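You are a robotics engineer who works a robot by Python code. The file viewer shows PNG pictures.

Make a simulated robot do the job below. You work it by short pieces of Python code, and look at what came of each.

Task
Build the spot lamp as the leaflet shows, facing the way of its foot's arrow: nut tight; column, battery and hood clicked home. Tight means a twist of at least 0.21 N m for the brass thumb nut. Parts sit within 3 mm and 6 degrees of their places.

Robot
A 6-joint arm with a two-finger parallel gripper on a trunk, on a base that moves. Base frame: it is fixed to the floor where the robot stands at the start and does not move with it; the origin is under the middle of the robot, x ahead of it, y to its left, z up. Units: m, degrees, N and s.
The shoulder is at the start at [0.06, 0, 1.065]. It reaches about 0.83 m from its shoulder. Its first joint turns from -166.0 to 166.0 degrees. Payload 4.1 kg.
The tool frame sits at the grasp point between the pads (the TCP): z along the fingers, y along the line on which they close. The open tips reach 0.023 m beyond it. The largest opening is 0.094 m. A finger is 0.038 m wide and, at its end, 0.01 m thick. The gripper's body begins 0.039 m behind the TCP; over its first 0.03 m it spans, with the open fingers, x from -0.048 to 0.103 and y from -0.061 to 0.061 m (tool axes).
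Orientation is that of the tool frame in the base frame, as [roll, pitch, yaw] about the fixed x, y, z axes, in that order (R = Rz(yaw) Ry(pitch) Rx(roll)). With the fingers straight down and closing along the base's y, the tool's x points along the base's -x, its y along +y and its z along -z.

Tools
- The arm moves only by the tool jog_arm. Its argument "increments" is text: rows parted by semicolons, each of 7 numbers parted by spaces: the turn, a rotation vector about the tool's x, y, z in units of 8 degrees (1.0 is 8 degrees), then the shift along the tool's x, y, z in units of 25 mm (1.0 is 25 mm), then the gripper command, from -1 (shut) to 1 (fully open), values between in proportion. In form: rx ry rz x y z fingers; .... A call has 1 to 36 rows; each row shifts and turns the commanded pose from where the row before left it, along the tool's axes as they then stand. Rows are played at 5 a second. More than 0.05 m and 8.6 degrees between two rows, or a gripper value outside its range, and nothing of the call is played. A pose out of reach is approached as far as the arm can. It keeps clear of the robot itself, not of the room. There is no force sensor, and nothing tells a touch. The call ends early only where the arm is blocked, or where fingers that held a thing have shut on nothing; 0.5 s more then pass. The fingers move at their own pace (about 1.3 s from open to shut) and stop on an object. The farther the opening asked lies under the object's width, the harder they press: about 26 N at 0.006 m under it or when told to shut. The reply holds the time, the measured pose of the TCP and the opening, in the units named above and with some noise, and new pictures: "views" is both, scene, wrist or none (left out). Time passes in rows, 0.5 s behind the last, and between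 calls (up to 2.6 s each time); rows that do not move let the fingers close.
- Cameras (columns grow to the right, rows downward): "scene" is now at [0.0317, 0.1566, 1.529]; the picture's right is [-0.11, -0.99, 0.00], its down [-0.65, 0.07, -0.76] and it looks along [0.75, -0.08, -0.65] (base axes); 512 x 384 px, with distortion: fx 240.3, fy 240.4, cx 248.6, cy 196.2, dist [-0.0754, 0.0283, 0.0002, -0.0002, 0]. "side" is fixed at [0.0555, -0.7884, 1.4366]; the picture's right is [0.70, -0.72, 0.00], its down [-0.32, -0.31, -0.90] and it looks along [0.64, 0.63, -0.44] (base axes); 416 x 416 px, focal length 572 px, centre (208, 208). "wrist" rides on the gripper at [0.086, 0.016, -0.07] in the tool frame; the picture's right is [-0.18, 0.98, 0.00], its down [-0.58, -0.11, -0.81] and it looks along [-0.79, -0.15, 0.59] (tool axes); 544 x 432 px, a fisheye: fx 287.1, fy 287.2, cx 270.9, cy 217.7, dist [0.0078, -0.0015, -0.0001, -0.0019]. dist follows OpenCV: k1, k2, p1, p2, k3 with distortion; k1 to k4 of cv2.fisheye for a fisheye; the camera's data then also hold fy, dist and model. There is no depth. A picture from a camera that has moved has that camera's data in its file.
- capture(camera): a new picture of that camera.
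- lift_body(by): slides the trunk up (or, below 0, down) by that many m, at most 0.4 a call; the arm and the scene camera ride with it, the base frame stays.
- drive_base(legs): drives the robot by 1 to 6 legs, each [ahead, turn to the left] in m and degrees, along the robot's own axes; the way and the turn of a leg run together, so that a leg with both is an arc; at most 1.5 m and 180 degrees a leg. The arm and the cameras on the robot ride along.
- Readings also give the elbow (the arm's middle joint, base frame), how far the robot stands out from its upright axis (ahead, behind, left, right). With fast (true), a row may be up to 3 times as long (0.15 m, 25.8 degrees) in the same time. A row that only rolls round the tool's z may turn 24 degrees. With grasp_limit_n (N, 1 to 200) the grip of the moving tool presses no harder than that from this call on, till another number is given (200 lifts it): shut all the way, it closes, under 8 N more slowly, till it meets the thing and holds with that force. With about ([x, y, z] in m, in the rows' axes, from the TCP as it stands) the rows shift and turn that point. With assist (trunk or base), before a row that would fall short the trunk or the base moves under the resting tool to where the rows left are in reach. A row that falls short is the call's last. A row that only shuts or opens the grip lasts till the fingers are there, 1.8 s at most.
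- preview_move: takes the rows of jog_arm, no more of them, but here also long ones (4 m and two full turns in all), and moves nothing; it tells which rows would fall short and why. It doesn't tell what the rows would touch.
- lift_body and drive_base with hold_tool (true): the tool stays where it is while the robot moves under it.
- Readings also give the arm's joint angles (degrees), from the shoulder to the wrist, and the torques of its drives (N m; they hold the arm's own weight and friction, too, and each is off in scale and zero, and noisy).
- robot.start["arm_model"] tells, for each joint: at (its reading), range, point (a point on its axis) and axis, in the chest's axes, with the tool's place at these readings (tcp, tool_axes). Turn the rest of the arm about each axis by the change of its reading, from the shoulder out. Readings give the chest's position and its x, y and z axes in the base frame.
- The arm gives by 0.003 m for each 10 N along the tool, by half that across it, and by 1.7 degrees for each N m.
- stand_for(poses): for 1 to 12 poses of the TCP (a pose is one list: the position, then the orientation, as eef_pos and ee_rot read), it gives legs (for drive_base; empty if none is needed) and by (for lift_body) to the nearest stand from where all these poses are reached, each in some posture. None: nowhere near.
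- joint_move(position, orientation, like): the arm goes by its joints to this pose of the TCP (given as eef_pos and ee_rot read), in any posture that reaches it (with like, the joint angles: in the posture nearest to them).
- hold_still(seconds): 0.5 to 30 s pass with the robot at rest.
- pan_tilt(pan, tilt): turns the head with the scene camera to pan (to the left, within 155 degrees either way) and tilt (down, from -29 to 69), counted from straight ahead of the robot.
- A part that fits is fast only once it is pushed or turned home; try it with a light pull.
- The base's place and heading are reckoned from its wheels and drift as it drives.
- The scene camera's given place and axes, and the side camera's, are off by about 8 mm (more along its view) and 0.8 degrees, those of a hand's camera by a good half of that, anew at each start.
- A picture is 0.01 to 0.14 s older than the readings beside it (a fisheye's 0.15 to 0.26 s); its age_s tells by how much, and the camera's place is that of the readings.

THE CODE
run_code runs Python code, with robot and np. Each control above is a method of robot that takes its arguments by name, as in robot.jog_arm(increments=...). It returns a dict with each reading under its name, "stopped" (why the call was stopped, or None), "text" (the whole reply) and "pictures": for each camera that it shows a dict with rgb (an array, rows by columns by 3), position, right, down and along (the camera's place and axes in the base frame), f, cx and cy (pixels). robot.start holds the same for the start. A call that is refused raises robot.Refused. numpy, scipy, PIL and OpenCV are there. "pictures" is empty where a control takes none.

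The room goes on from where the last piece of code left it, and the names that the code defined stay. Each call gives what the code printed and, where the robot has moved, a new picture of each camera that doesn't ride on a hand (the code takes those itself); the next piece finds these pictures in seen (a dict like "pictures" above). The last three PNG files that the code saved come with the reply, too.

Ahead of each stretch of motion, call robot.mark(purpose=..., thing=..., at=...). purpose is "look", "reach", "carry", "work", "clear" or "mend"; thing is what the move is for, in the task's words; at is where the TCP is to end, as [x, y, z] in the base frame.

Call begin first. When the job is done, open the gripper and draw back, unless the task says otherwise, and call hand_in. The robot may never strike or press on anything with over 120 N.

Request:
begin()

```text
The code runs in /workdir/runs/start0.
t: 0.0
eef_pos: [0.3193, -0.2664, 1.0618]
ee_rot: [180.0, 0.0, 179.9]
finger_gap: 0.0941
joint angles: [45.8, 4.5, 0.0, 114.8, 0.0, 60.7, -45.8]
joint torques: [-0.36, -12.32, 0.94, -7.23, 0.05, 0.13, 0.04]
elbow: [0.1029, -0.0422, 1.3725]
trunk travel left (down, up): [-0.495, 0.095]
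robot x, y, heading: [-0.0021, 0.0007, -0.0]
stands out: [0.373, 0.255, 0.276, 0.328]
chest position: [0.0002, -0.0007, 1.0639]
chest axes: [[1.0, 0.0, 0.0], [0.0, 1.0, 0.0], [0.0, 0.0, 1.0]]
head pan, tilt: [-6.1, 40.9]
at 0 s; pictures: scene, side
```

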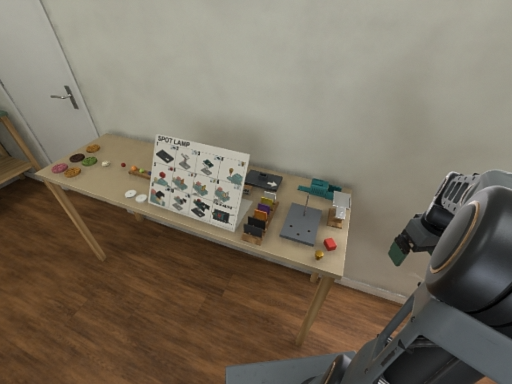

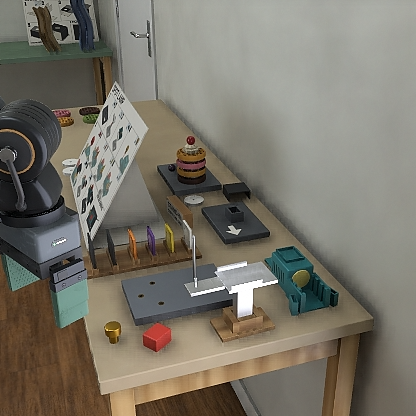

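```python
import numpy as np, cv2
from PIL import Image
print(robot.start.keys())
print(robot.start['text'])
print(robot.start['arm_model'])
def save(img,name,scale=1,crop=None):
    if crop is not None:
        x0,y0,x1,y1=crop; img=img[y0:y1,x0:x1]
    if scale!=1:
        img=cv2.resize(img,None,fx=scale,fy=scale,interpolation=cv2.INTER_CUBIC)
    Image.fromarray(img).save(name)
sc=robot.capture(camera='scene')['pictures']['scene']
sd=robot.capture(camera='side')['pictures']['side']
wr=robot.capture(camera='wrist')['pictures']['wrist']
for p in (sc,sd,wr):
    print({k:v for k,v in p.items() if k!='rgb'})
save(sc['rgb'],'a.png',5,(140,120,370,290))
save(sd['rgb'],'b.png',4,(70,130,370,380))
save(wr['rgb'],'c.png',2)
```

```text
dict_keys(['stopped', 'text', 't', 'eef_pos', 'ee_rot', 'finger_gap', 'joint angles', 'joint torques', 'elbow', 'trunk travel left (down, up)', 'robot x, y, heading', 'stands out', 'chest position', 'chest axes', 'head pan, tilt', 'pictures', 'arm_model'])
t: 0.0
eef_pos: [0.3193, -0.2664, 1.0618]
ee_rot: [180.0, 0.0, 179.9]
finger_gap: 0.0941
joint angles: [45.8, 4.5, 0.0, 114.8, 0.0, 60.7, -45.8]
joint torques: [-0.36, -12.32, 0.94, -7.23, 0.05, 0.13, 0.04]
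elbow: [0.1029, -0.0422, 1.3725]
trunk travel left (down, up): [-0.495, 0.095]
robot x, y, heading: [-0.0021, 0.0007, -0.0]
stands out: [0.373, 0.255, 0.276, 0.328]
chest position: [0.0002, -0.0007, 1.0639]
chest axes: [[1.0, 0.0, 0.0], [0.0, 1.0, 0.0], [0.0, 0.0, 1.0]]
head pan, tilt: [-6.1, 40.9]
{'at': [45.83, 4.51, 0.0, 114.83, 0.0, 60.66, -45.84], 'range': [[-164.0, 164.0], [-84.0, 118.0], [0.0, 0.0], [2.0, 147.0], [-164.0, 164.0], [-115.0, 115.0], [-172.0, 172.0]], 'point': [[0.06, 0.0, -0.1608], [0.06, 0.0, 0.0001], [0.0652, -0.0053, 0.0934], [0.1023, -0.0435, 0.3084], [0.1801, -0.1237, 0.2872], [0.3193, -0.2669, 0.1749], [0.3193, -0.2669, 0.1049]], 'axis': [[0.0, 0.0, -1.0], [0.7173, 0.6967, 0.0], [0.0, 0.0, 0.0], [0.7173, 0.6967, 0.0], [0.6074, -0.6253, -0.49], [0.7173, 0.6968, -0.0001], [0.0, -0.0001, -1.0]], 'slides': [False, False, False, False, False, False, False], 'tcp': [0.3193, -0.2669, -0.0021], 'tool_axes': [[-1.0, -0.0001, 0.0], [-0.0001, 1.0, -0.0001], [0.0, -0.0001, -1.0]]}
{'position': array([0.0317, 0.1566, 1.529 ]), 'right': array([-0.1068, -0.9943,  0.    ]), 'down': array([-0.6505,  0.0698, -0.7563]), 'along': array([ 0.752 , -0.0807, -0.6542]), 'f': 240.3, 'cx': 248.6, 'cy': 196.2, 'fy': 240.4, 'dist': array([-0.0754,  0.0283,  0.0002, -0.0002,  0.    ]), 'model': 'radial', 'age_s': 0.08}
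{'position': array([ 0.0555, -0.7884,  1.4366]), 'right': array([ 0.6969, -0.7172,  0.    ]), 'down': array([-0.3152, -0.3063, -0.8982]), 'along': array([ 0.6442,  0.626 , -0.4395]), 'f': 571.5, 'cx': 208.0, 'cy': 208.0, 'age_s': 0.086}
{'position': array([ 0.2327, -0.2504,  1.1344]), 'right': array([1.852e-01, 9.827e-01, 3.000e-04]), 'down': array([ 0.5808, -0.1098,  0.8066]), 'along': array([ 0.7927, -0.1492, -0.5911]), 'f': 287.1, 'cx': 270.9, 'cy': 217.7, 'fy': 287.2, 'dist': array([ 0.0078, -0.0015, -0.0001, -0.0019]), 'model': 'fisheye', 'age_s': 0.206}
at 0 s; pictures: a.png, b.png, c.png
```

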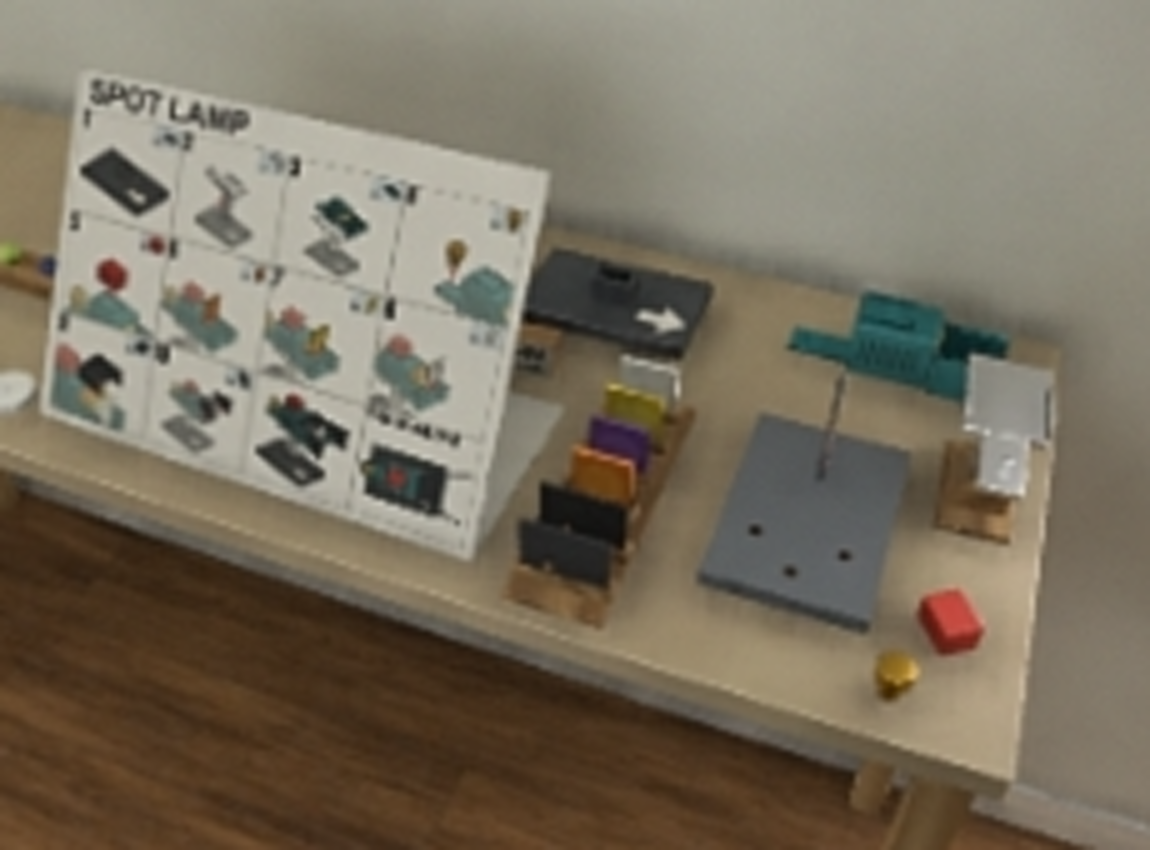

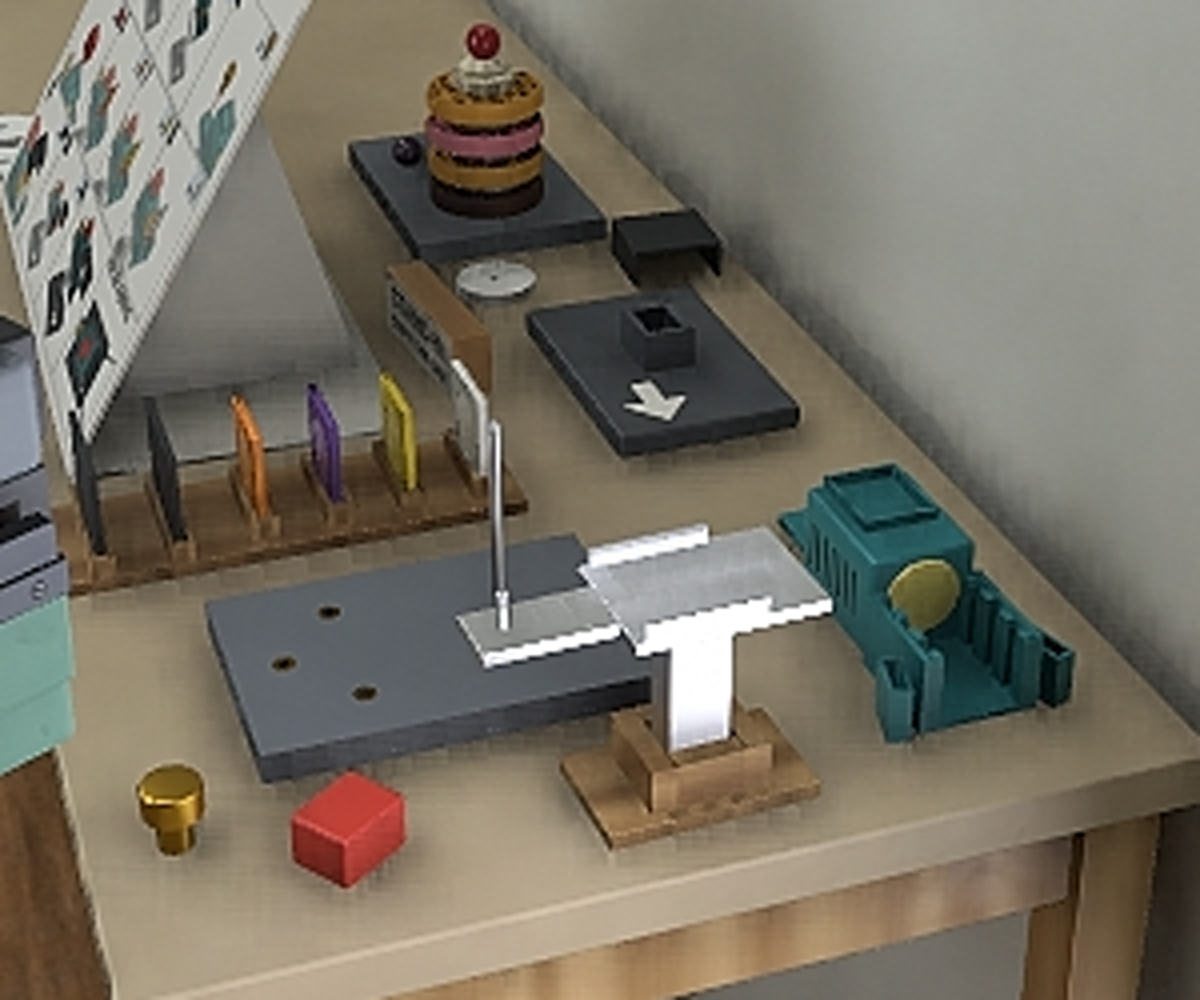

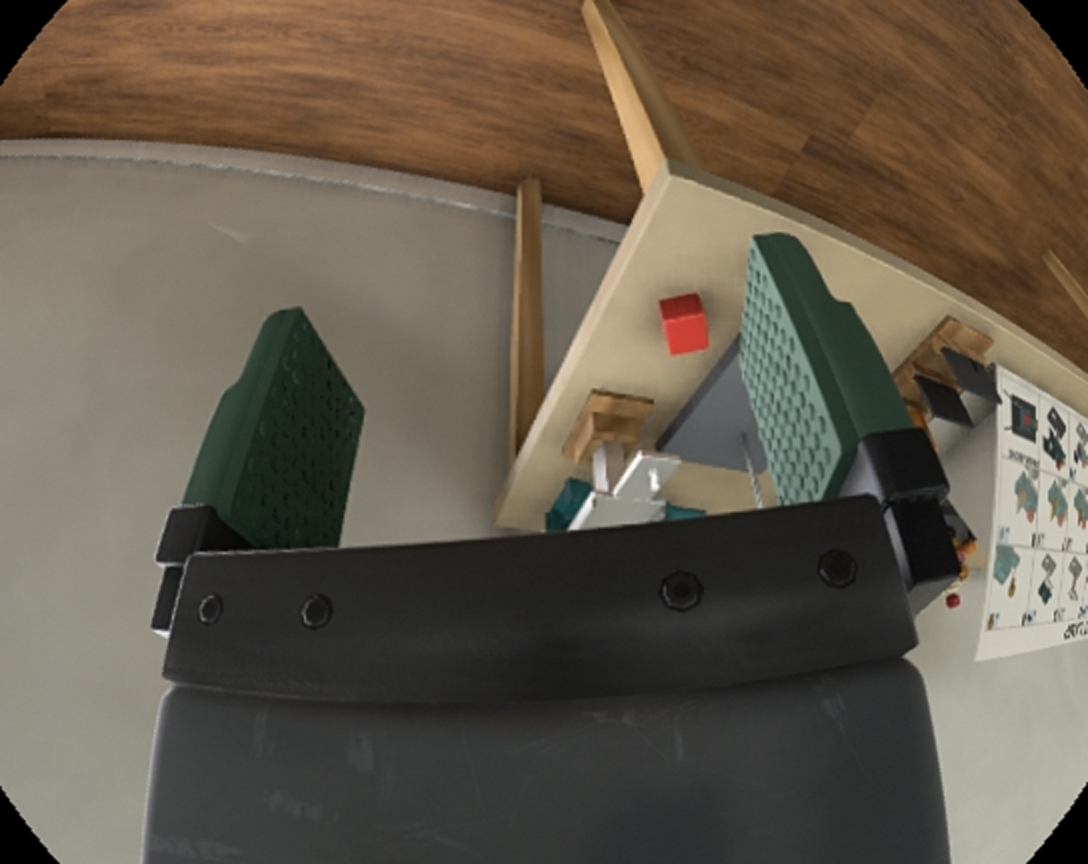

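```python
from scipy.spatial.transform import Rotation as Rot
def camR(p): return np.array([p['right'],p['down'],p['along']]).T
def Kmat(p): return np.array([[p['f'],0,p['cx']],[0,p.get('fy',p['f']),p['cy']],[0,0,1.]])
def ray(p,uv):
    uv=np.array(uv,float).reshape(1,1,2)
    m=p.get('model')
    if m=='fisheye':
        x=(uv[0,0,0]-p['cx'])/p['f']; y=(uv[0,0,1]-p['cy'])/p['fy']
        td=np.hypot(x,y); th=td; k=p['dist']
        for i in range(20):
            th=td/(1+k[0]*th**2+k[1]*th**4+k[2]*th**6+k[3]*th**8)
        d=np.array([x/td*np.sin(th),y/td*np.sin(th),np.cos(th)]) if td>1e-9 else np.array([0,0,1.])
    else:
        n=cv2.undistortPoints(uv,Kmat(p),np.array(p.get('dist',np.zeros(5)),float))[0,0]
        d=np.array([n[0],n[1],1.])
    d=camR(p)@d
    return np.array(p['position'],float),d/np.linalg.norm(d)
def proj(p,X):
    X=np.atleast_2d(np.array(X,float))
    c=(X-np.array(p['position']))@camR(p)
    if p.get('model')=='fisheye':
        r=np.hypot(c[:,0],c[:,1]); th=np.arctan2(r,c[:,2]); k=p['dist']
        td=th*(1+k[0]*th**2+k[1]*th**4+k[2]*th**6+k[3]*th**8)
        return np.stack([p['cx']+p['f']*td*c[:,0]/np.maximum(r,1e-12),p['cy']+p['fy']*td*c[:,1]/np.maximum(r,1e-12)],1)
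    return cv2.projectPoints(c,np.zeros(3),np.zeros(3),Kmat(p),np.array(p.get('dist',np.zeros(5)),float))[0][:,0]
def onz(p,uv,z):
    o,d=ray(p,uv); return o+d*(z-o[2])/d[2]
def tri(obs):
    A=np.zeros((3,3));b=np.zeros(3);rs=[]
    for p,uv in obs:
        o,d=ray(p,uv);M=np.eye(3)-np.outer(d,d);A+=M;b+=M@o;rs.append((o,M))
    X=np.linalg.solve(A,b)
    return X,[np.linalg.norm(M@(X-o)) for o,M in rs]
np.set_printoptions(precision=4,suppress=True)
def A(u,v): return (140+(u+.5)/5-.5,120+(v+.5)/5-.5)
def B(u,v): return (70+(u+.5)/4-.5,130+(v+.5)/4-.5)
pts={'nut':(A(897,668),B(172,780)),'batt':(A(951,612),B(349,807)),'tabFR':(A(1015,776),B(118,1005)),'tabBR':(A(1060,345),(374,317)),
'arrowtip':(A(686,324),B(673,421)),'socket':(A(617,270),B(657,316)),'hole1':(A(755,530),B(328,611)),'hole2':(A(791,571),B(284,663)),'hole3':(A(844,554),B(364,692)),'rodtop':(A(842,374),B(495,422))}
for k,(a,b) in pts.items():
    print(k,tri([(sc,a),(sd,b)]))
def avg(cam,n=8):
    ps=[robot.capture(camera=cam)['pictures'][cam] for i in range(n)]
    p=dict(ps[-1]); p['rgb']=np.clip(np.mean([q['rgb'].astype(float) for q in ps],0)+.5,0,255).astype(np.uint8)
    for k in ('position','right','down','along'): p[k]=np.mean([q[k] for q in ps],0)
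    return p
sc0=avg('scene',12); sd0=avg('side',12)
r=robot.capture(camera='side'); print(r['text'])
save(sc0['rgb'],'a.png',9,(140,128,260,238))
save(sd0['rgb'],'b.png',6,(60,75,200,260))
```

```text
nut (array([ 0.4962, -0.1379,  0.8431]), [np.float64(0.0008317041164971052), np.float64(0.0008317041164970145)])
batt (array([ 0.5432, -0.1962,  0.8356]), [np.float64(0.00013082459855502863), np.float64(0.0001308245985550115)])
tabFR (array([ 0.4203, -0.2015,  0.8137]), [np.float64(0.00036751023435294404), np.float64(0.00036751023435280147)])
tabBR (array([ 0.8517, -0.4247,  0.8181]), [np.float64(0.00011847375908401307), np.float64(0.00011847375908405683)])
arrowtip (array([ 0.8932, -0.0682,  0.8351]), [np.float64(0.003756885719354751), np.float64(0.0037568857193549417)])
socket (array([ 0.9451, -0.01  ,  0.8626]), [np.float64(0.005166481090463705), np.float64(0.0051664810904637525)])
hole1 (array([ 0.639 , -0.073 ,  0.8318]), [np.float64(0.001899864586126273), np.float64(0.001899864586125997)])
hole2 (array([ 0.5967, -0.0907,  0.8311]), [np.float64(0.0013498844052818818), np.float64(0.0013498844052818456)])
hole3 (array([ 0.607 , -0.135 ,  0.8322]), [np.float64(0.0018860300995193519), np.float64(0.0018860300995195826)])
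rodtop (array([ 0.6881, -0.1391,  0.9419]), [np.float64(0.0032341247064035603), np.float64(0.0032341247064035456)])
taken
at 0 s; pictures: a.png, b.png
```

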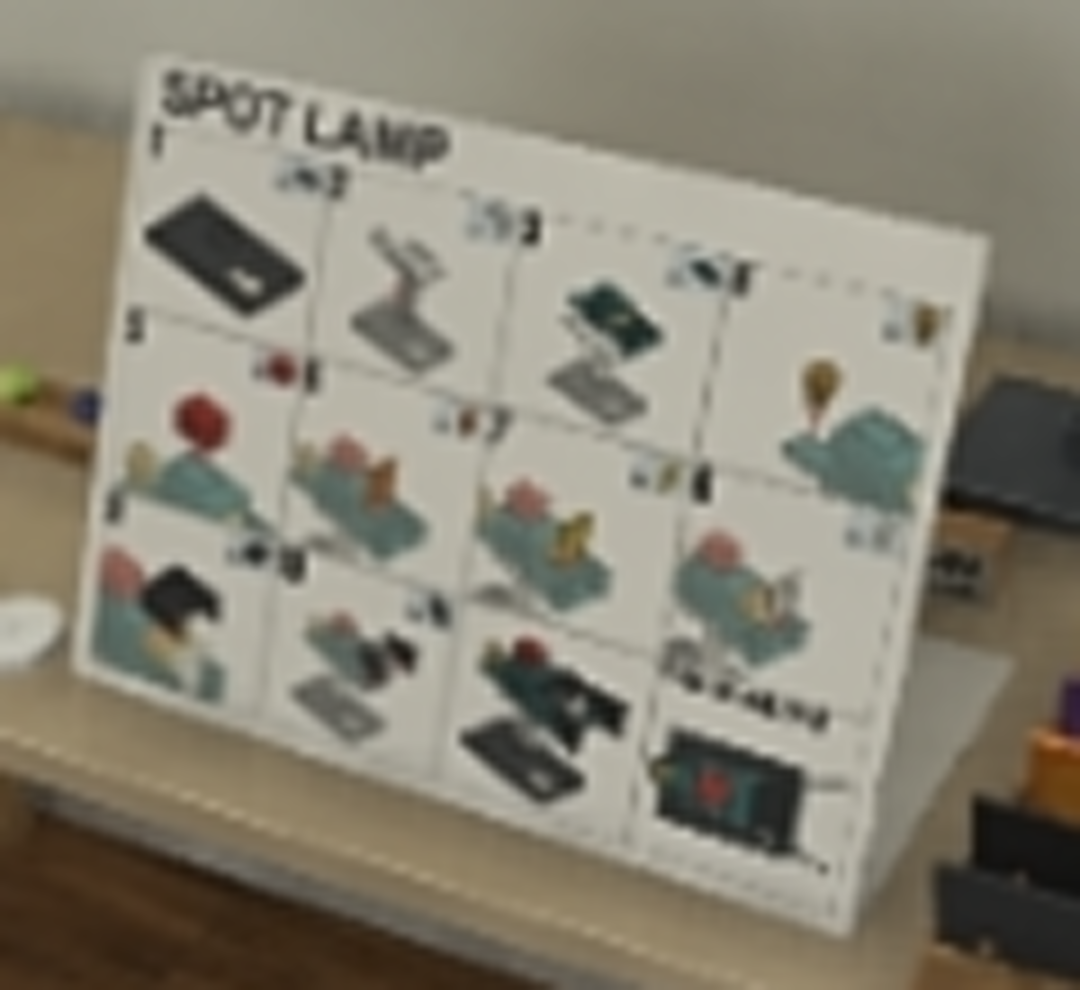

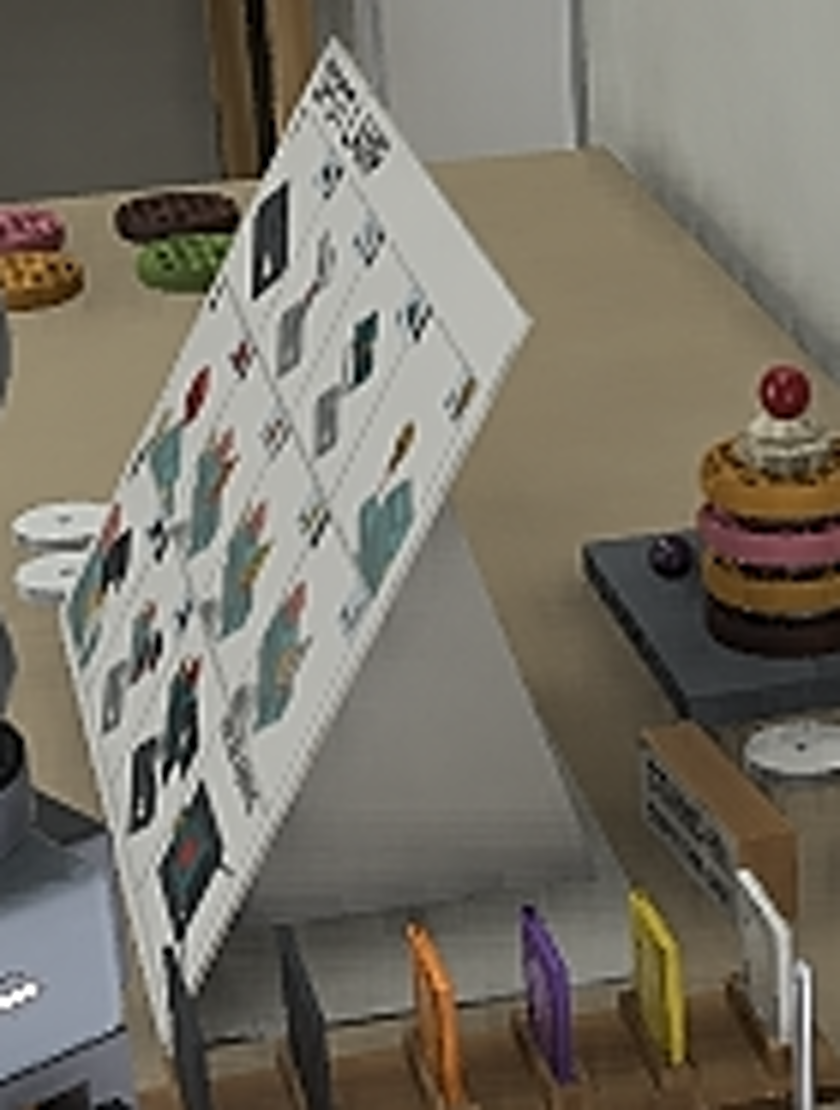

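```python
ZT=0.815
for n,uv in {'FL':(34.5,174),'FR':A(1015,776),'BR':A(1060,345),'BL':(108,131),'leafBR':A(472,560),'leafBL':A(42,415),'plate1':(226,367),'plate2':(330,353)}.items():
    print(n,onz(sc0,uv,ZT))
for z in (0.2,0.3,0.4,0.8,0.9): print(z,onz(sc0,(226,367),z),onz(sc0,(330,353),z))
def A9(u,v): return (140+(u+.5)/9-.5,128+(v+.5)/9-.5)
def B6(u,v): return (60+(u+.5)/6-.5,75+(v+.5)/6-.5)
for n,(a,b) in {'TL':(A9(147,53),B6(334,35)),'TR':(A9(990,238),B6(532,318)),'BL':(A9(73,675),B6(60,610)),'BR':(A9(850,938),B6(165,1050))}.items(): print(n,tri([(sc0,a),(sd0,b)]))
O=np.array([0.4203,-0.2015]); th=np.radians(-27.4); U=np.array([np.cos(th),np.sin(th)]); V=np.array([-np.sin(th),np.cos(th)])
def T2B(u,v,z): return np.array([*(O+u*U+v*V),z])
def B2T(X): d=np.array(X[:2])-O; return np.array([d@U,d@V,X[2]])
for n,uv,z in [('hood',B(668,232),0.845),('body',B(880,490),0.865),('col',B(700,580),0.915),('door1',B(90,480),0.86),('door2',B(165,470),0.86),('orange',B(250,460),0.86),('white',B(470,420),0.86)]:
    print(n,onz(sd0,uv,z),B2T(onz(sd0,uv,z)))
print(B2T([0,0,0]))
```

```text
FL [1.1555 1.1877 0.815 ]
FR [ 0.4201 -0.2009  0.815 ]
BR [ 0.8551 -0.4271  0.815 ]
BL [1.6391 0.9589 0.815 ]
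leafBR [0.6495 0.1474 0.815 ]
leafBL [0.857  0.5193 0.815 ]
plate1 [0.1998 0.1962 0.815 ]
plate2 [ 0.2005 -0.0778  0.815 ]
0.2 [0.3446 0.2303 0.2   ] [ 0.3459 -0.2797  0.2   ]
0.3 [0.321  0.2248 0.3   ] [ 0.3223 -0.2469  0.3   ]
0.4 [0.2975 0.2192 0.4   ] [ 0.2986 -0.214   0.4   ]
0.8 [0.2033 0.197  0.8   ] [ 0.2041 -0.0827  0.8   ]
0.9 [0.1798 0.1915 0.9   ] [ 0.1804 -0.0499  0.9   ]
TL (array([0.9701, 0.4399, 1.0807]), [np.float64(0.00702696277743373), np.float64(0.007026962777433932)])
TR (array([0.7717, 0.0738, 1.0779]), [np.float64(0.004973591787802542), np.float64(0.004973591787802462)])
BL (array([0.8476, 0.5182, 0.817 ]), [np.float64(0.00503082152373958), np.float64(0.005030821523739727)])
BR (array([0.6453, 0.1476, 0.8133]), [np.float64(0.0035458442715683275), np.float64(0.0035458442715682855)])
hood [1.0578 0.0842 0.845 ] [0.4345 0.547  0.845 ]
body [ 0.8636 -0.2268  0.865 ] [0.4052 0.1815 0.865 ]
col [ 0.6805 -0.2667  0.915 ] [0.261  0.0619 0.915 ]
door1 [0.6036 0.0671 0.86  ] [0.0391 0.3228 0.86  ]
door2 [0.6358 0.0482 0.86  ] [0.0764 0.3209 0.86  ]
orange [0.672  0.0255 0.86  ] [0.119  0.3173 0.86  ]
white [ 0.7791 -0.0242  0.86  ] [0.237  0.3225 0.86  ]
[-0.4659 -0.0145  0.    ]
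at 0 s; pictures: none, as the robot has not moved
```

```python
print('leg',B2T(onz(sc0,(299,345),0.0)))
robot.mark(purpose='look',thing='lamp parts and leaflet',at=[0.319,-0.266,1.15])
r=robot.lift_body(by=0.09); print(r['text'])
r=robot.pan_tilt(pan=-22,tilt=57); print(r['text'])
s=avg('scene',4)
print({k:v for k,v in s.items() if k!='rgb'})
save(s['rgb'],'a.png',2)
```

```text
leg [0.0218 0.0342 0.    ]
t: 1.6
eef_pos: [0.3181, -0.2662, 1.1517]
ee_rot: [180.0, 0.0, 179.9]
finger_gap: 0.0941
joint angles: [45.8, 4.5, 0.0, 114.9, 0.0, 60.6, -45.9]
joint torques: [-0.5, -12.96, 0.63, -6.95, -0.01, 0.18, 0.02]
elbow: [0.1002, -0.0416, 1.4627]
trunk travel left (down, up): [-0.585, 0.005]
robot x, y, heading: [-0.0021, 0.0007, -0.0]
stands out: [0.373, 0.255, 0.276, 0.328]
chest position: [0.0004, -0.0007, 1.1555]
chest axes: [[1.0, 0.0, 0.0001], [0.0, 1.0, -0.0001], [-0.0001, 0.0001, 1.0]]
head pan, tilt: [-6.1, 40.9]
t: 2.8
eef_pos: [0.3182, -0.2663, 1.1521]
ee_rot: [180.0, 0.0, 179.9]
finger_gap: 0.0941
joint angles: [45.8, 4.5, 0.0, 114.9, 0.0, 60.7, -45.9]
joint torques: [-0.81, -12.71, 0.79, -6.81, 0.01, 0.08, 0.04]
elbow: [0.1002, -0.0416, 1.4627]
trunk travel left (down, up): [-0.585, 0.005]
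robot x, y, heading: [-0.0021, 0.0007, -0.0]
stands out: [0.373, 0.255, 0.271, 0.328]
chest position: [0.0005, -0.0008, 1.1555]
chest axes: [[1.0, 0.0, 0.0], [0.0, 1.0, 0.0], [0.0, 0.0, 1.0]]
head pan, tilt: [-21.9, 57.0]
{'position': array([0.0102, 0.1382, 1.595 ]), 'right': array([-0.373 , -0.9278,  0.    ]), 'down': array([-0.778 ,  0.3127, -0.545 ]), 'along': array([ 0.5056, -0.2033, -0.8385]), 'f': 240.3, 'cx': 248.6, 'cy': 196.2, 'fy': 240.4, 'dist': array([-0.0754,  0.0283,  0.0002, -0.0002,  0.    ]), 'model': 'radial', 'age_s': 0.081}
at 3 s; pictures: scene, side, a.png
```

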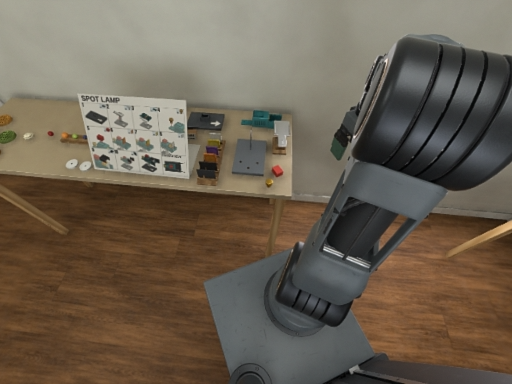

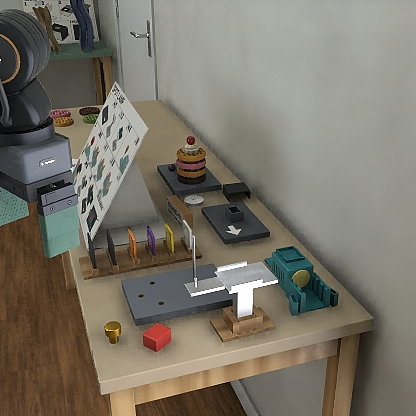

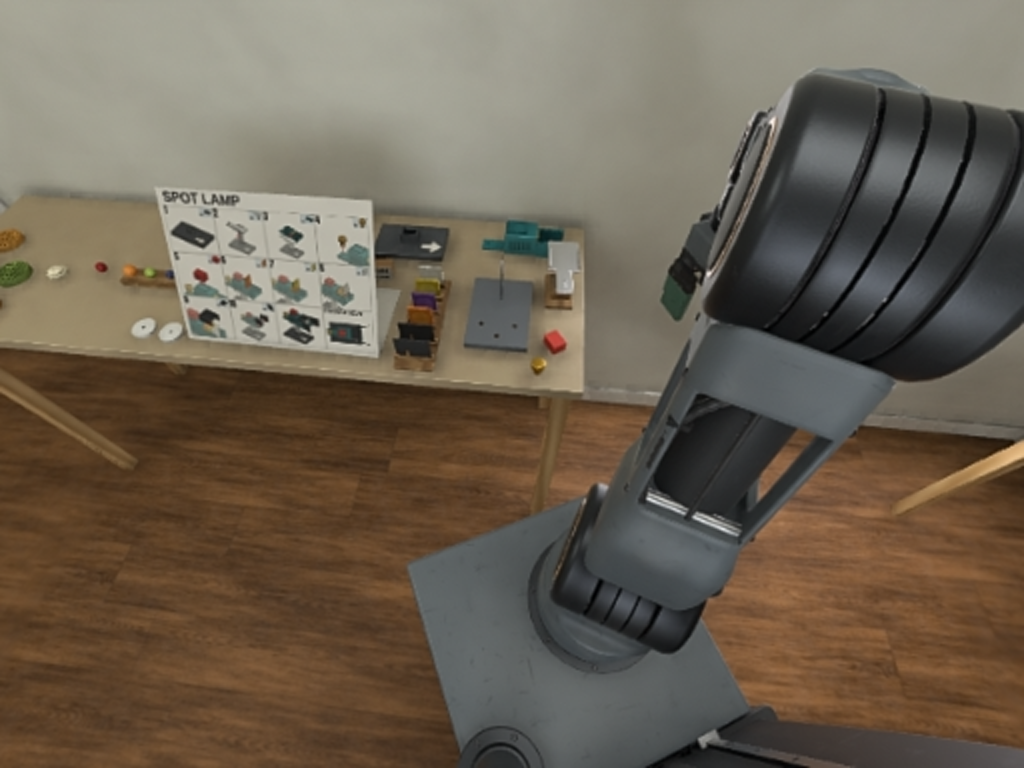

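```python
sc1=s
for z in (0.8,0.85,0.88,0.9,0.92,0.95):
    print(z,'corner',onz(s,(204,283),z),'old',onz(sc0,(226,367),z-0.0916),'ringL',onz(s,(264,297),z),'ringB',onz(s,(301,336),z),'rightedge',onz(s,(352,311),z),onz(s,(374,353),z))
    for uv in [(264,297),(301,336),(272,275),(280,328)]:
        print('   r',np.linalg.norm(onz(s,uv,z)[:2]-[0.06,0]),end='')
    print()
```

```text
0.8 corner [0.2335 0.2034 0.8   ] old [0.2249 0.2021 0.7084] ringL [0.1224 0.041  0.8   ] ringB [-0.0187 -0.0151  0.8   ] rightedge [-0.0196 -0.1927  0.8   ] [-0.1386 -0.1877  0.8   ]
   r 0.07465371681072029   r 0.08011854664057541   r 0.11599631315677322   r 0.048546403460069526
0.85 corner [0.2194 0.1993 0.85  ] old [0.2131 0.1993 0.7584] ringL [0.1153 0.0472 0.85  ] ringB [-0.0169 -0.0055  0.85  ] rightedge [-0.0177 -0.1719  0.85  ] [-0.1293 -0.1672  0.85  ]
   r 0.07267801462880302   r 0.07705941468659763   r 0.10509727555607969   r 0.05381717557911925
0.88 corner [0.211  0.1969 0.88  ] old [0.2061 0.1977 0.7884] ringL [0.1111 0.0508 0.88  ] ringB [-0.0158  0.0003  0.88  ] rightedge [-0.0166 -0.1594  0.88  ] [-0.1237 -0.1549  0.88  ]
   r 0.072048993702465   r 0.07577643552085005   r 0.09893325846406141   r 0.05712390421170626
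0.9 corner [0.2054 0.1952 0.9   ] old [0.2013 0.1966 0.8084] ringL [0.1083 0.0533 0.9   ] ringB [-0.015   0.0042  0.9   ] rightedge [-0.0158 -0.1511  0.9   ] [-0.1199 -0.1467  0.9   ]
   r 0.07186936567670281   r 0.07516548120872847   r 0.09501455041502997   r 0.059377434321612126
0.92 corner [0.1998 0.1936 0.92  ] old [0.1966 0.1955 0.8284] ringL [0.1054 0.0557 0.92  ] ringB [-0.0143  0.008   0.92  ] rightedge [-0.0151 -0.1428  0.92  ] [-0.1162 -0.1385  0.92  ]
   r 0.07188341420460405   r 0.07475583480924278   r 0.0912713838970896   r 0.06166519258212176
0.95 corner [0.1914 0.1911 0.95  ] old [0.1896 0.1938 0.8584] ringL [0.1012 0.0594 0.95  ] ringB [-0.0132  0.0138  0.95  ] rightedge [-0.014  -0.1303  0.95  ] [-0.1105 -0.1262  0.95  ]
   r 0.07226695766957807   r 0.07452563341759758   r 0.08603561500764305   r 0.06515310619470634
at 3 s; pictures: none, as the robot has not moved
```

```python
from scipy.optimize import least_squares
th=np.radians(-27.7); U=np.array([np.cos(th),np.sin(th)]); V=np.array([-np.sin(th),np.cos(th)])
def arc(p,leg,f=1.):
    x,y,h=p; s,a=leg[0]*f,np.radians(leg[1])*f; h=np.radians(h)
    if abs(a)<1e-9: return np.array([x+s*np.cos(h),y+s*np.sin(h),np.degrees(h)])
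    R=s/a; return np.array([x+R*(np.sin(h+a)-np.sin(h)),y-R*(np.cos(h+a)-np.cos(h)),np.degrees(h+a)])
def Rtool(r): return Rot.from_euler('xyz',r['ee_rot'],degrees=True).as_matrix()
R0=Rtool(robot.start)
CAM_R=R0.T@camR(wr); CAM_P=R0.T@(wr['position']-np.array(robot.start['eef_pos']))
print(CAM_R,CAM_P)
def wcam(P,R):
    q={k:v for k,v in wr.items() if k!='rgb'}; M=R@CAM_R
    q.update(position=np.array(P)+R@CAM_P,right=M[:,0],down=M[:,1],along=M[:,2]); return q
goal=T2B(-0.235,0.37,0)
def legs(x): return [[0.08,52],[x[0],0],[x[1],-79.7]]
def f(x):
    p=np.zeros(3)
    for l in legs(x): p=arc(p,l)
    return p[:2]-goal[:2]
x=least_squares(f,[0.2,0.2]).x; print(legs(x))
LEAF=np.array([[0.9701,0.4399,1.0807],[0.7717,0.0738,1.0779],[0.6453,0.1476,0.8133],[0.8476,0.5182,0.817]])
p=np.zeros(3)
for l in legs(x):
    for fr in (0.2,0.4,0.6,0.8,1):
        q=arc(p,l,fr); Rz=Rot.from_euler('z',q[2],degrees=True).as_matrix()
        P=Rz@np.array([0.318,-0.266,1.152])+[q[0],q[1],0]
        c=wcam(P,Rz@R0)
        tr=max(B2T(Rz@np.array(k)+[q[0],q[1],0])[0] for k in ([.2,-.145,0],[.2,.195,0]))
        print(l,fr,B2T(P).round(2),proj(c,LEAF).round(0).tolist(),round(tr,3))
    p=arc(p,l)
```

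```text
[[-0.1835 -0.581  -0.793 ]
 [ 0.983  -0.1088 -0.1478]
 [-0.0003 -0.8066  0.5911]] [ 0.0866  0.0158 -0.0726]
[[0.08, 52], [np.float64(0.20396046902314197), 0], [np.float64(0.21005803739141027), -79.7]]
[0.08, 52] 0.2 [-0.04 -0.02  1.15] [[493.0, 315.0], [419.0, 306.0], [438.0, 160.0], [504.0, 217.0]] -0.206
[0.08, 52] 0.4 [-0.03  0.06  1.15] [[437.0, 330.0], [352.0, 310.0], [389.0, 156.0], [458.0, 230.0]] -0.2
[0.08, 52] 0.6 [-0.04  0.15  1.15] [[376.0, 339.0], [274.0, 304.0], [335.0, 146.0], [407.0, 238.0]] -0.204
[0.08, 52] 0.8 [-0.06  0.23  1.15] [[308.0, 342.0], [185.0, 287.0], [276.0, 126.0], [351.0, 239.0]] -0.218
[0.08, 52] 1 [-0.1   0.31  1.15] [[234.0, 338.0], [89.0, 255.0], [214.0, 98.0], [291.0, 234.0]] -0.242
[np.float64(0.20396046902314197), 0] 0.2 [-0.09  0.35  1.15] [[228.0, 334.0], [68.0, 238.0], [206.0, 77.0], [289.0, 226.0]] -0.234
[np.float64(0.20396046902314197), 0] 0.4 [-0.09  0.39  1.15] [[222.0, 330.0], [46.0, 218.0], [198.0, 54.0], [287.0, 216.0]] -0.227
[np.float64(0.20396046902314197), 0] 0.6 [-0.08  0.43  1.15] [[215.0, 325.0], [22.0, 194.0], [189.0, 30.0], [284.0, 206.0]] -0.22
[np.float64(0.20396046902314197), 0] 0.8 [-0.07  0.47  1.15] [[207.0, 319.0], [-3.0, 168.0], [180.0, 5.0], [281.0, 194.0]] -0.212
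[np.float64(0.20396046902314197), 0] 1 [-0.07  0.51  1.15] [[198.0, 312.0], [-28.0, 138.0], [171.0, -21.0], [278.0, 181.0]] -0.205
[np.float64(0.21005803739141027), -79.7] 0.2 [0.01 0.45 1.15] [[316.0, 317.0], [80.0, 188.0], [236.0, -1.0], [367.0, 178.0]] -0.152
[np.float64(0.21005803739141027), -79.7] 0.4 [0.06 0.38 1.15] [[426.0, 303.0], [216.0, 218.0], [305.0, 9.0], [449.0, 160.0]] -0.105
[np.float64(0.21005803739141027), -79.7] 0.6 [0.1  0.29 1.15] [[523.0, 273.0], [356.0, 225.0], [371.0, 9.0], [519.0, 129.0]] -0.068
[np.float64(0.21005803739141027), -79.7] 0.8 [0.1  0.2  1.15] [[603.0, 229.0], [474.0, 210.0], [430.0, -1.0], [575.0, 87.0]] -0.044
[np.float64(0.21005803739141027), -79.7] 1 [0.08 0.1  1.15] [[661.0, 174.0], [565.0, 179.0], [478.0, -21.0], [611.0, 36.0]] -0.035
at 3 s; pictures: none, as the robot has not moved
```

```python
robot.mark(purpose='reach',thing='column',at=[0.68,-0.267,0.915])
r=robot.drive_base(legs=[[0.08,52],[0.204,0],[0.063,-24]]); print(r['text'])
w1=avg('wrist',8)
def rectify(p,C,W=1260,H=930):
    xs,ys=np.meshgrid(np.linspace(0,1,W),np.linspace(0,1,H))
    X=(C[0]*((1-xs)*(1-ys))[...,None]+C[1]*(xs*(1-ys))[...,None]+C[2]*(xs*ys)[...,None]+C[3]*((1-xs)*ys)[...,None]).reshape(-1,3)
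    uv=proj(p,X).reshape(H,W,2).astype(np.float32)
    return cv2.remap(p['rgb'],uv[...,0],uv[...,1],cv2.INTER_CUBIC)
save(w1['rgb'],'a.png',2)
save(rectify(w1,LEAF),'b.png')
```

```text
t: 8.2
eef_pos: [0.6489, 0.1442, 1.1529]
ee_rot: [180.0, 0.0, -152.5]
finger_gap: 0.0941
joint angles: [45.8, 4.5, 0.0, 114.8, 0.0, 60.7, -45.8]
joint torques: [-0.26, -13.14, 0.92, -6.72, 0.0, 0.06, 0.03]
elbow: [0.352, 0.2419, 1.4637]
trunk travel left (down, up): [-0.584, 0.006]
robot x, y, heading: [0.2409, 0.2346, 27.3]
stands out: [0.374, 0.262, 0.271, 0.328]
chest position: [0.2434, 0.2341, 1.1539]
chest axes: [[0.8874, 0.4609, 0.0], [-0.4609, 0.8874, 0.0], [0.0, 0.0, 1.0]]
head pan, tilt: [-21.9, 57.0]
at 8 s; pictures: scene, side, a.png, b.png
```

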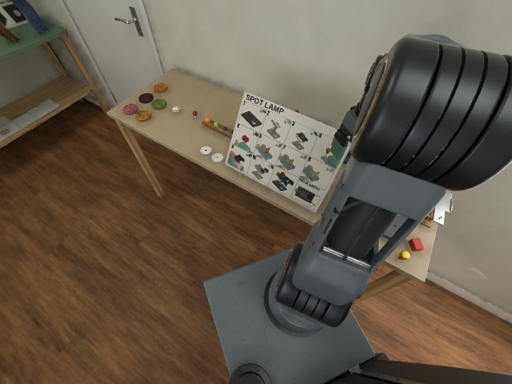

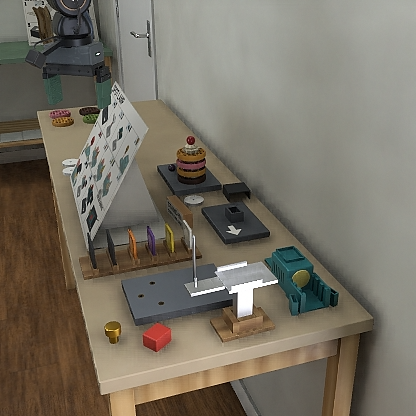

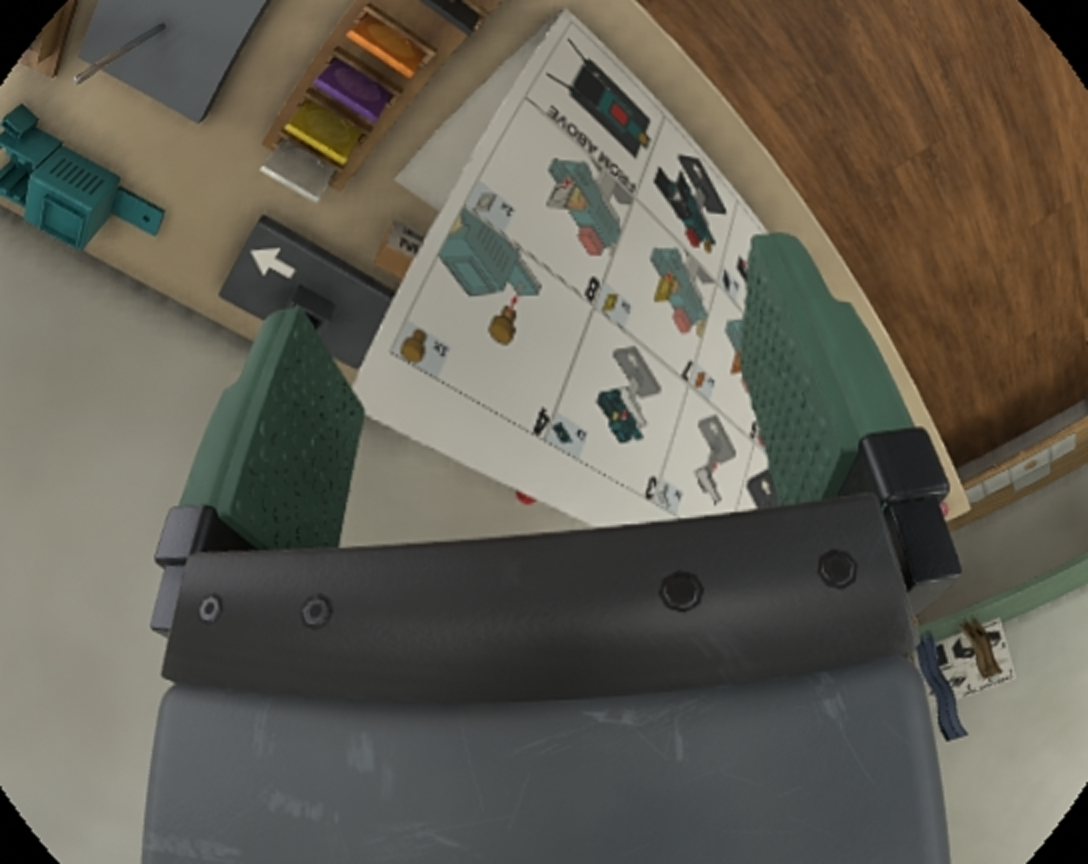

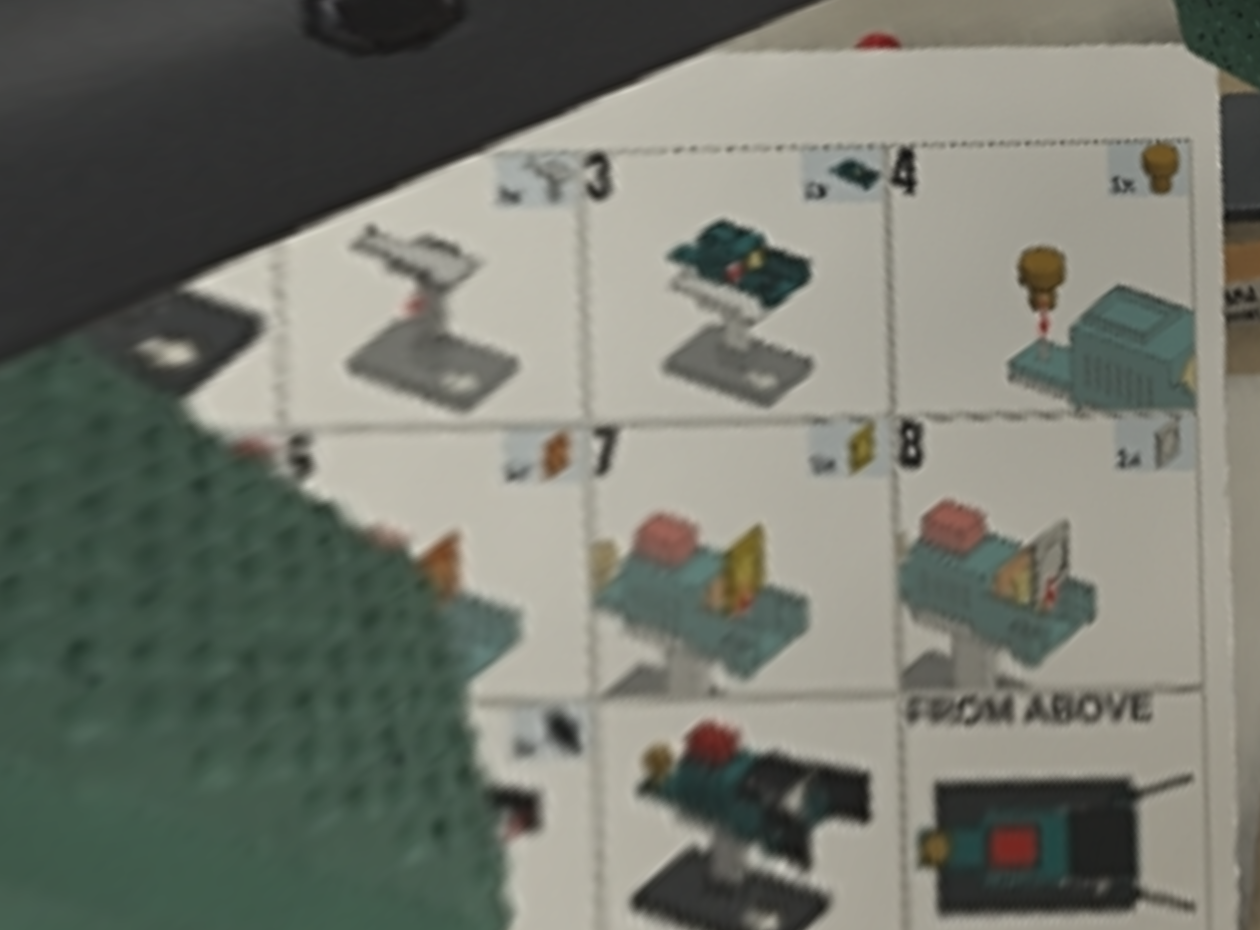

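```python
r=robot.drive_base(legs=[[0.06,-23]]); print(r['text'])
w2=avg('wrist',8)
c=LEAF.mean(0); LE2=c+(LEAF-c)*1.15
save(w2['rgb'],'a.png',2)
save(rectify(w2,LE2),'b.png')
save(np.ascontiguousarray(w1['rgb'][0:200,0:230][::-1,::-1]),'c.png',5)
```

```text
t: 9.9
eef_pos: [0.6366, 0.0085, 1.1521]
ee_rot: [179.9, 0.1, -175.3]
finger_gap: 0.0941
joint angles: [45.8, 4.5, 0.0, 114.7, 0.0, 60.7, -45.8]
joint torques: [-0.66, -12.82, 0.97, -6.92, 0.0, 0.07, 0.07]
elbow: [0.405, 0.2158, 1.461]
trunk travel left (down, up): [-0.584, 0.006]
robot x, y, heading: [0.297, 0.2481, 4.7]
stands out: [0.374, 0.255, 0.271, 0.328]
chest position: [0.2984, 0.2499, 1.1542]
chest axes: [[0.9968, 0.0801, -0.0002], [-0.0801, 0.9968, 0.0001], [0.0002, 0.0, 1.0]]
head pan, tilt: [-21.9, 57.0]
at 10 s; pictures: scene, side, a.png, b.png, c.png
```

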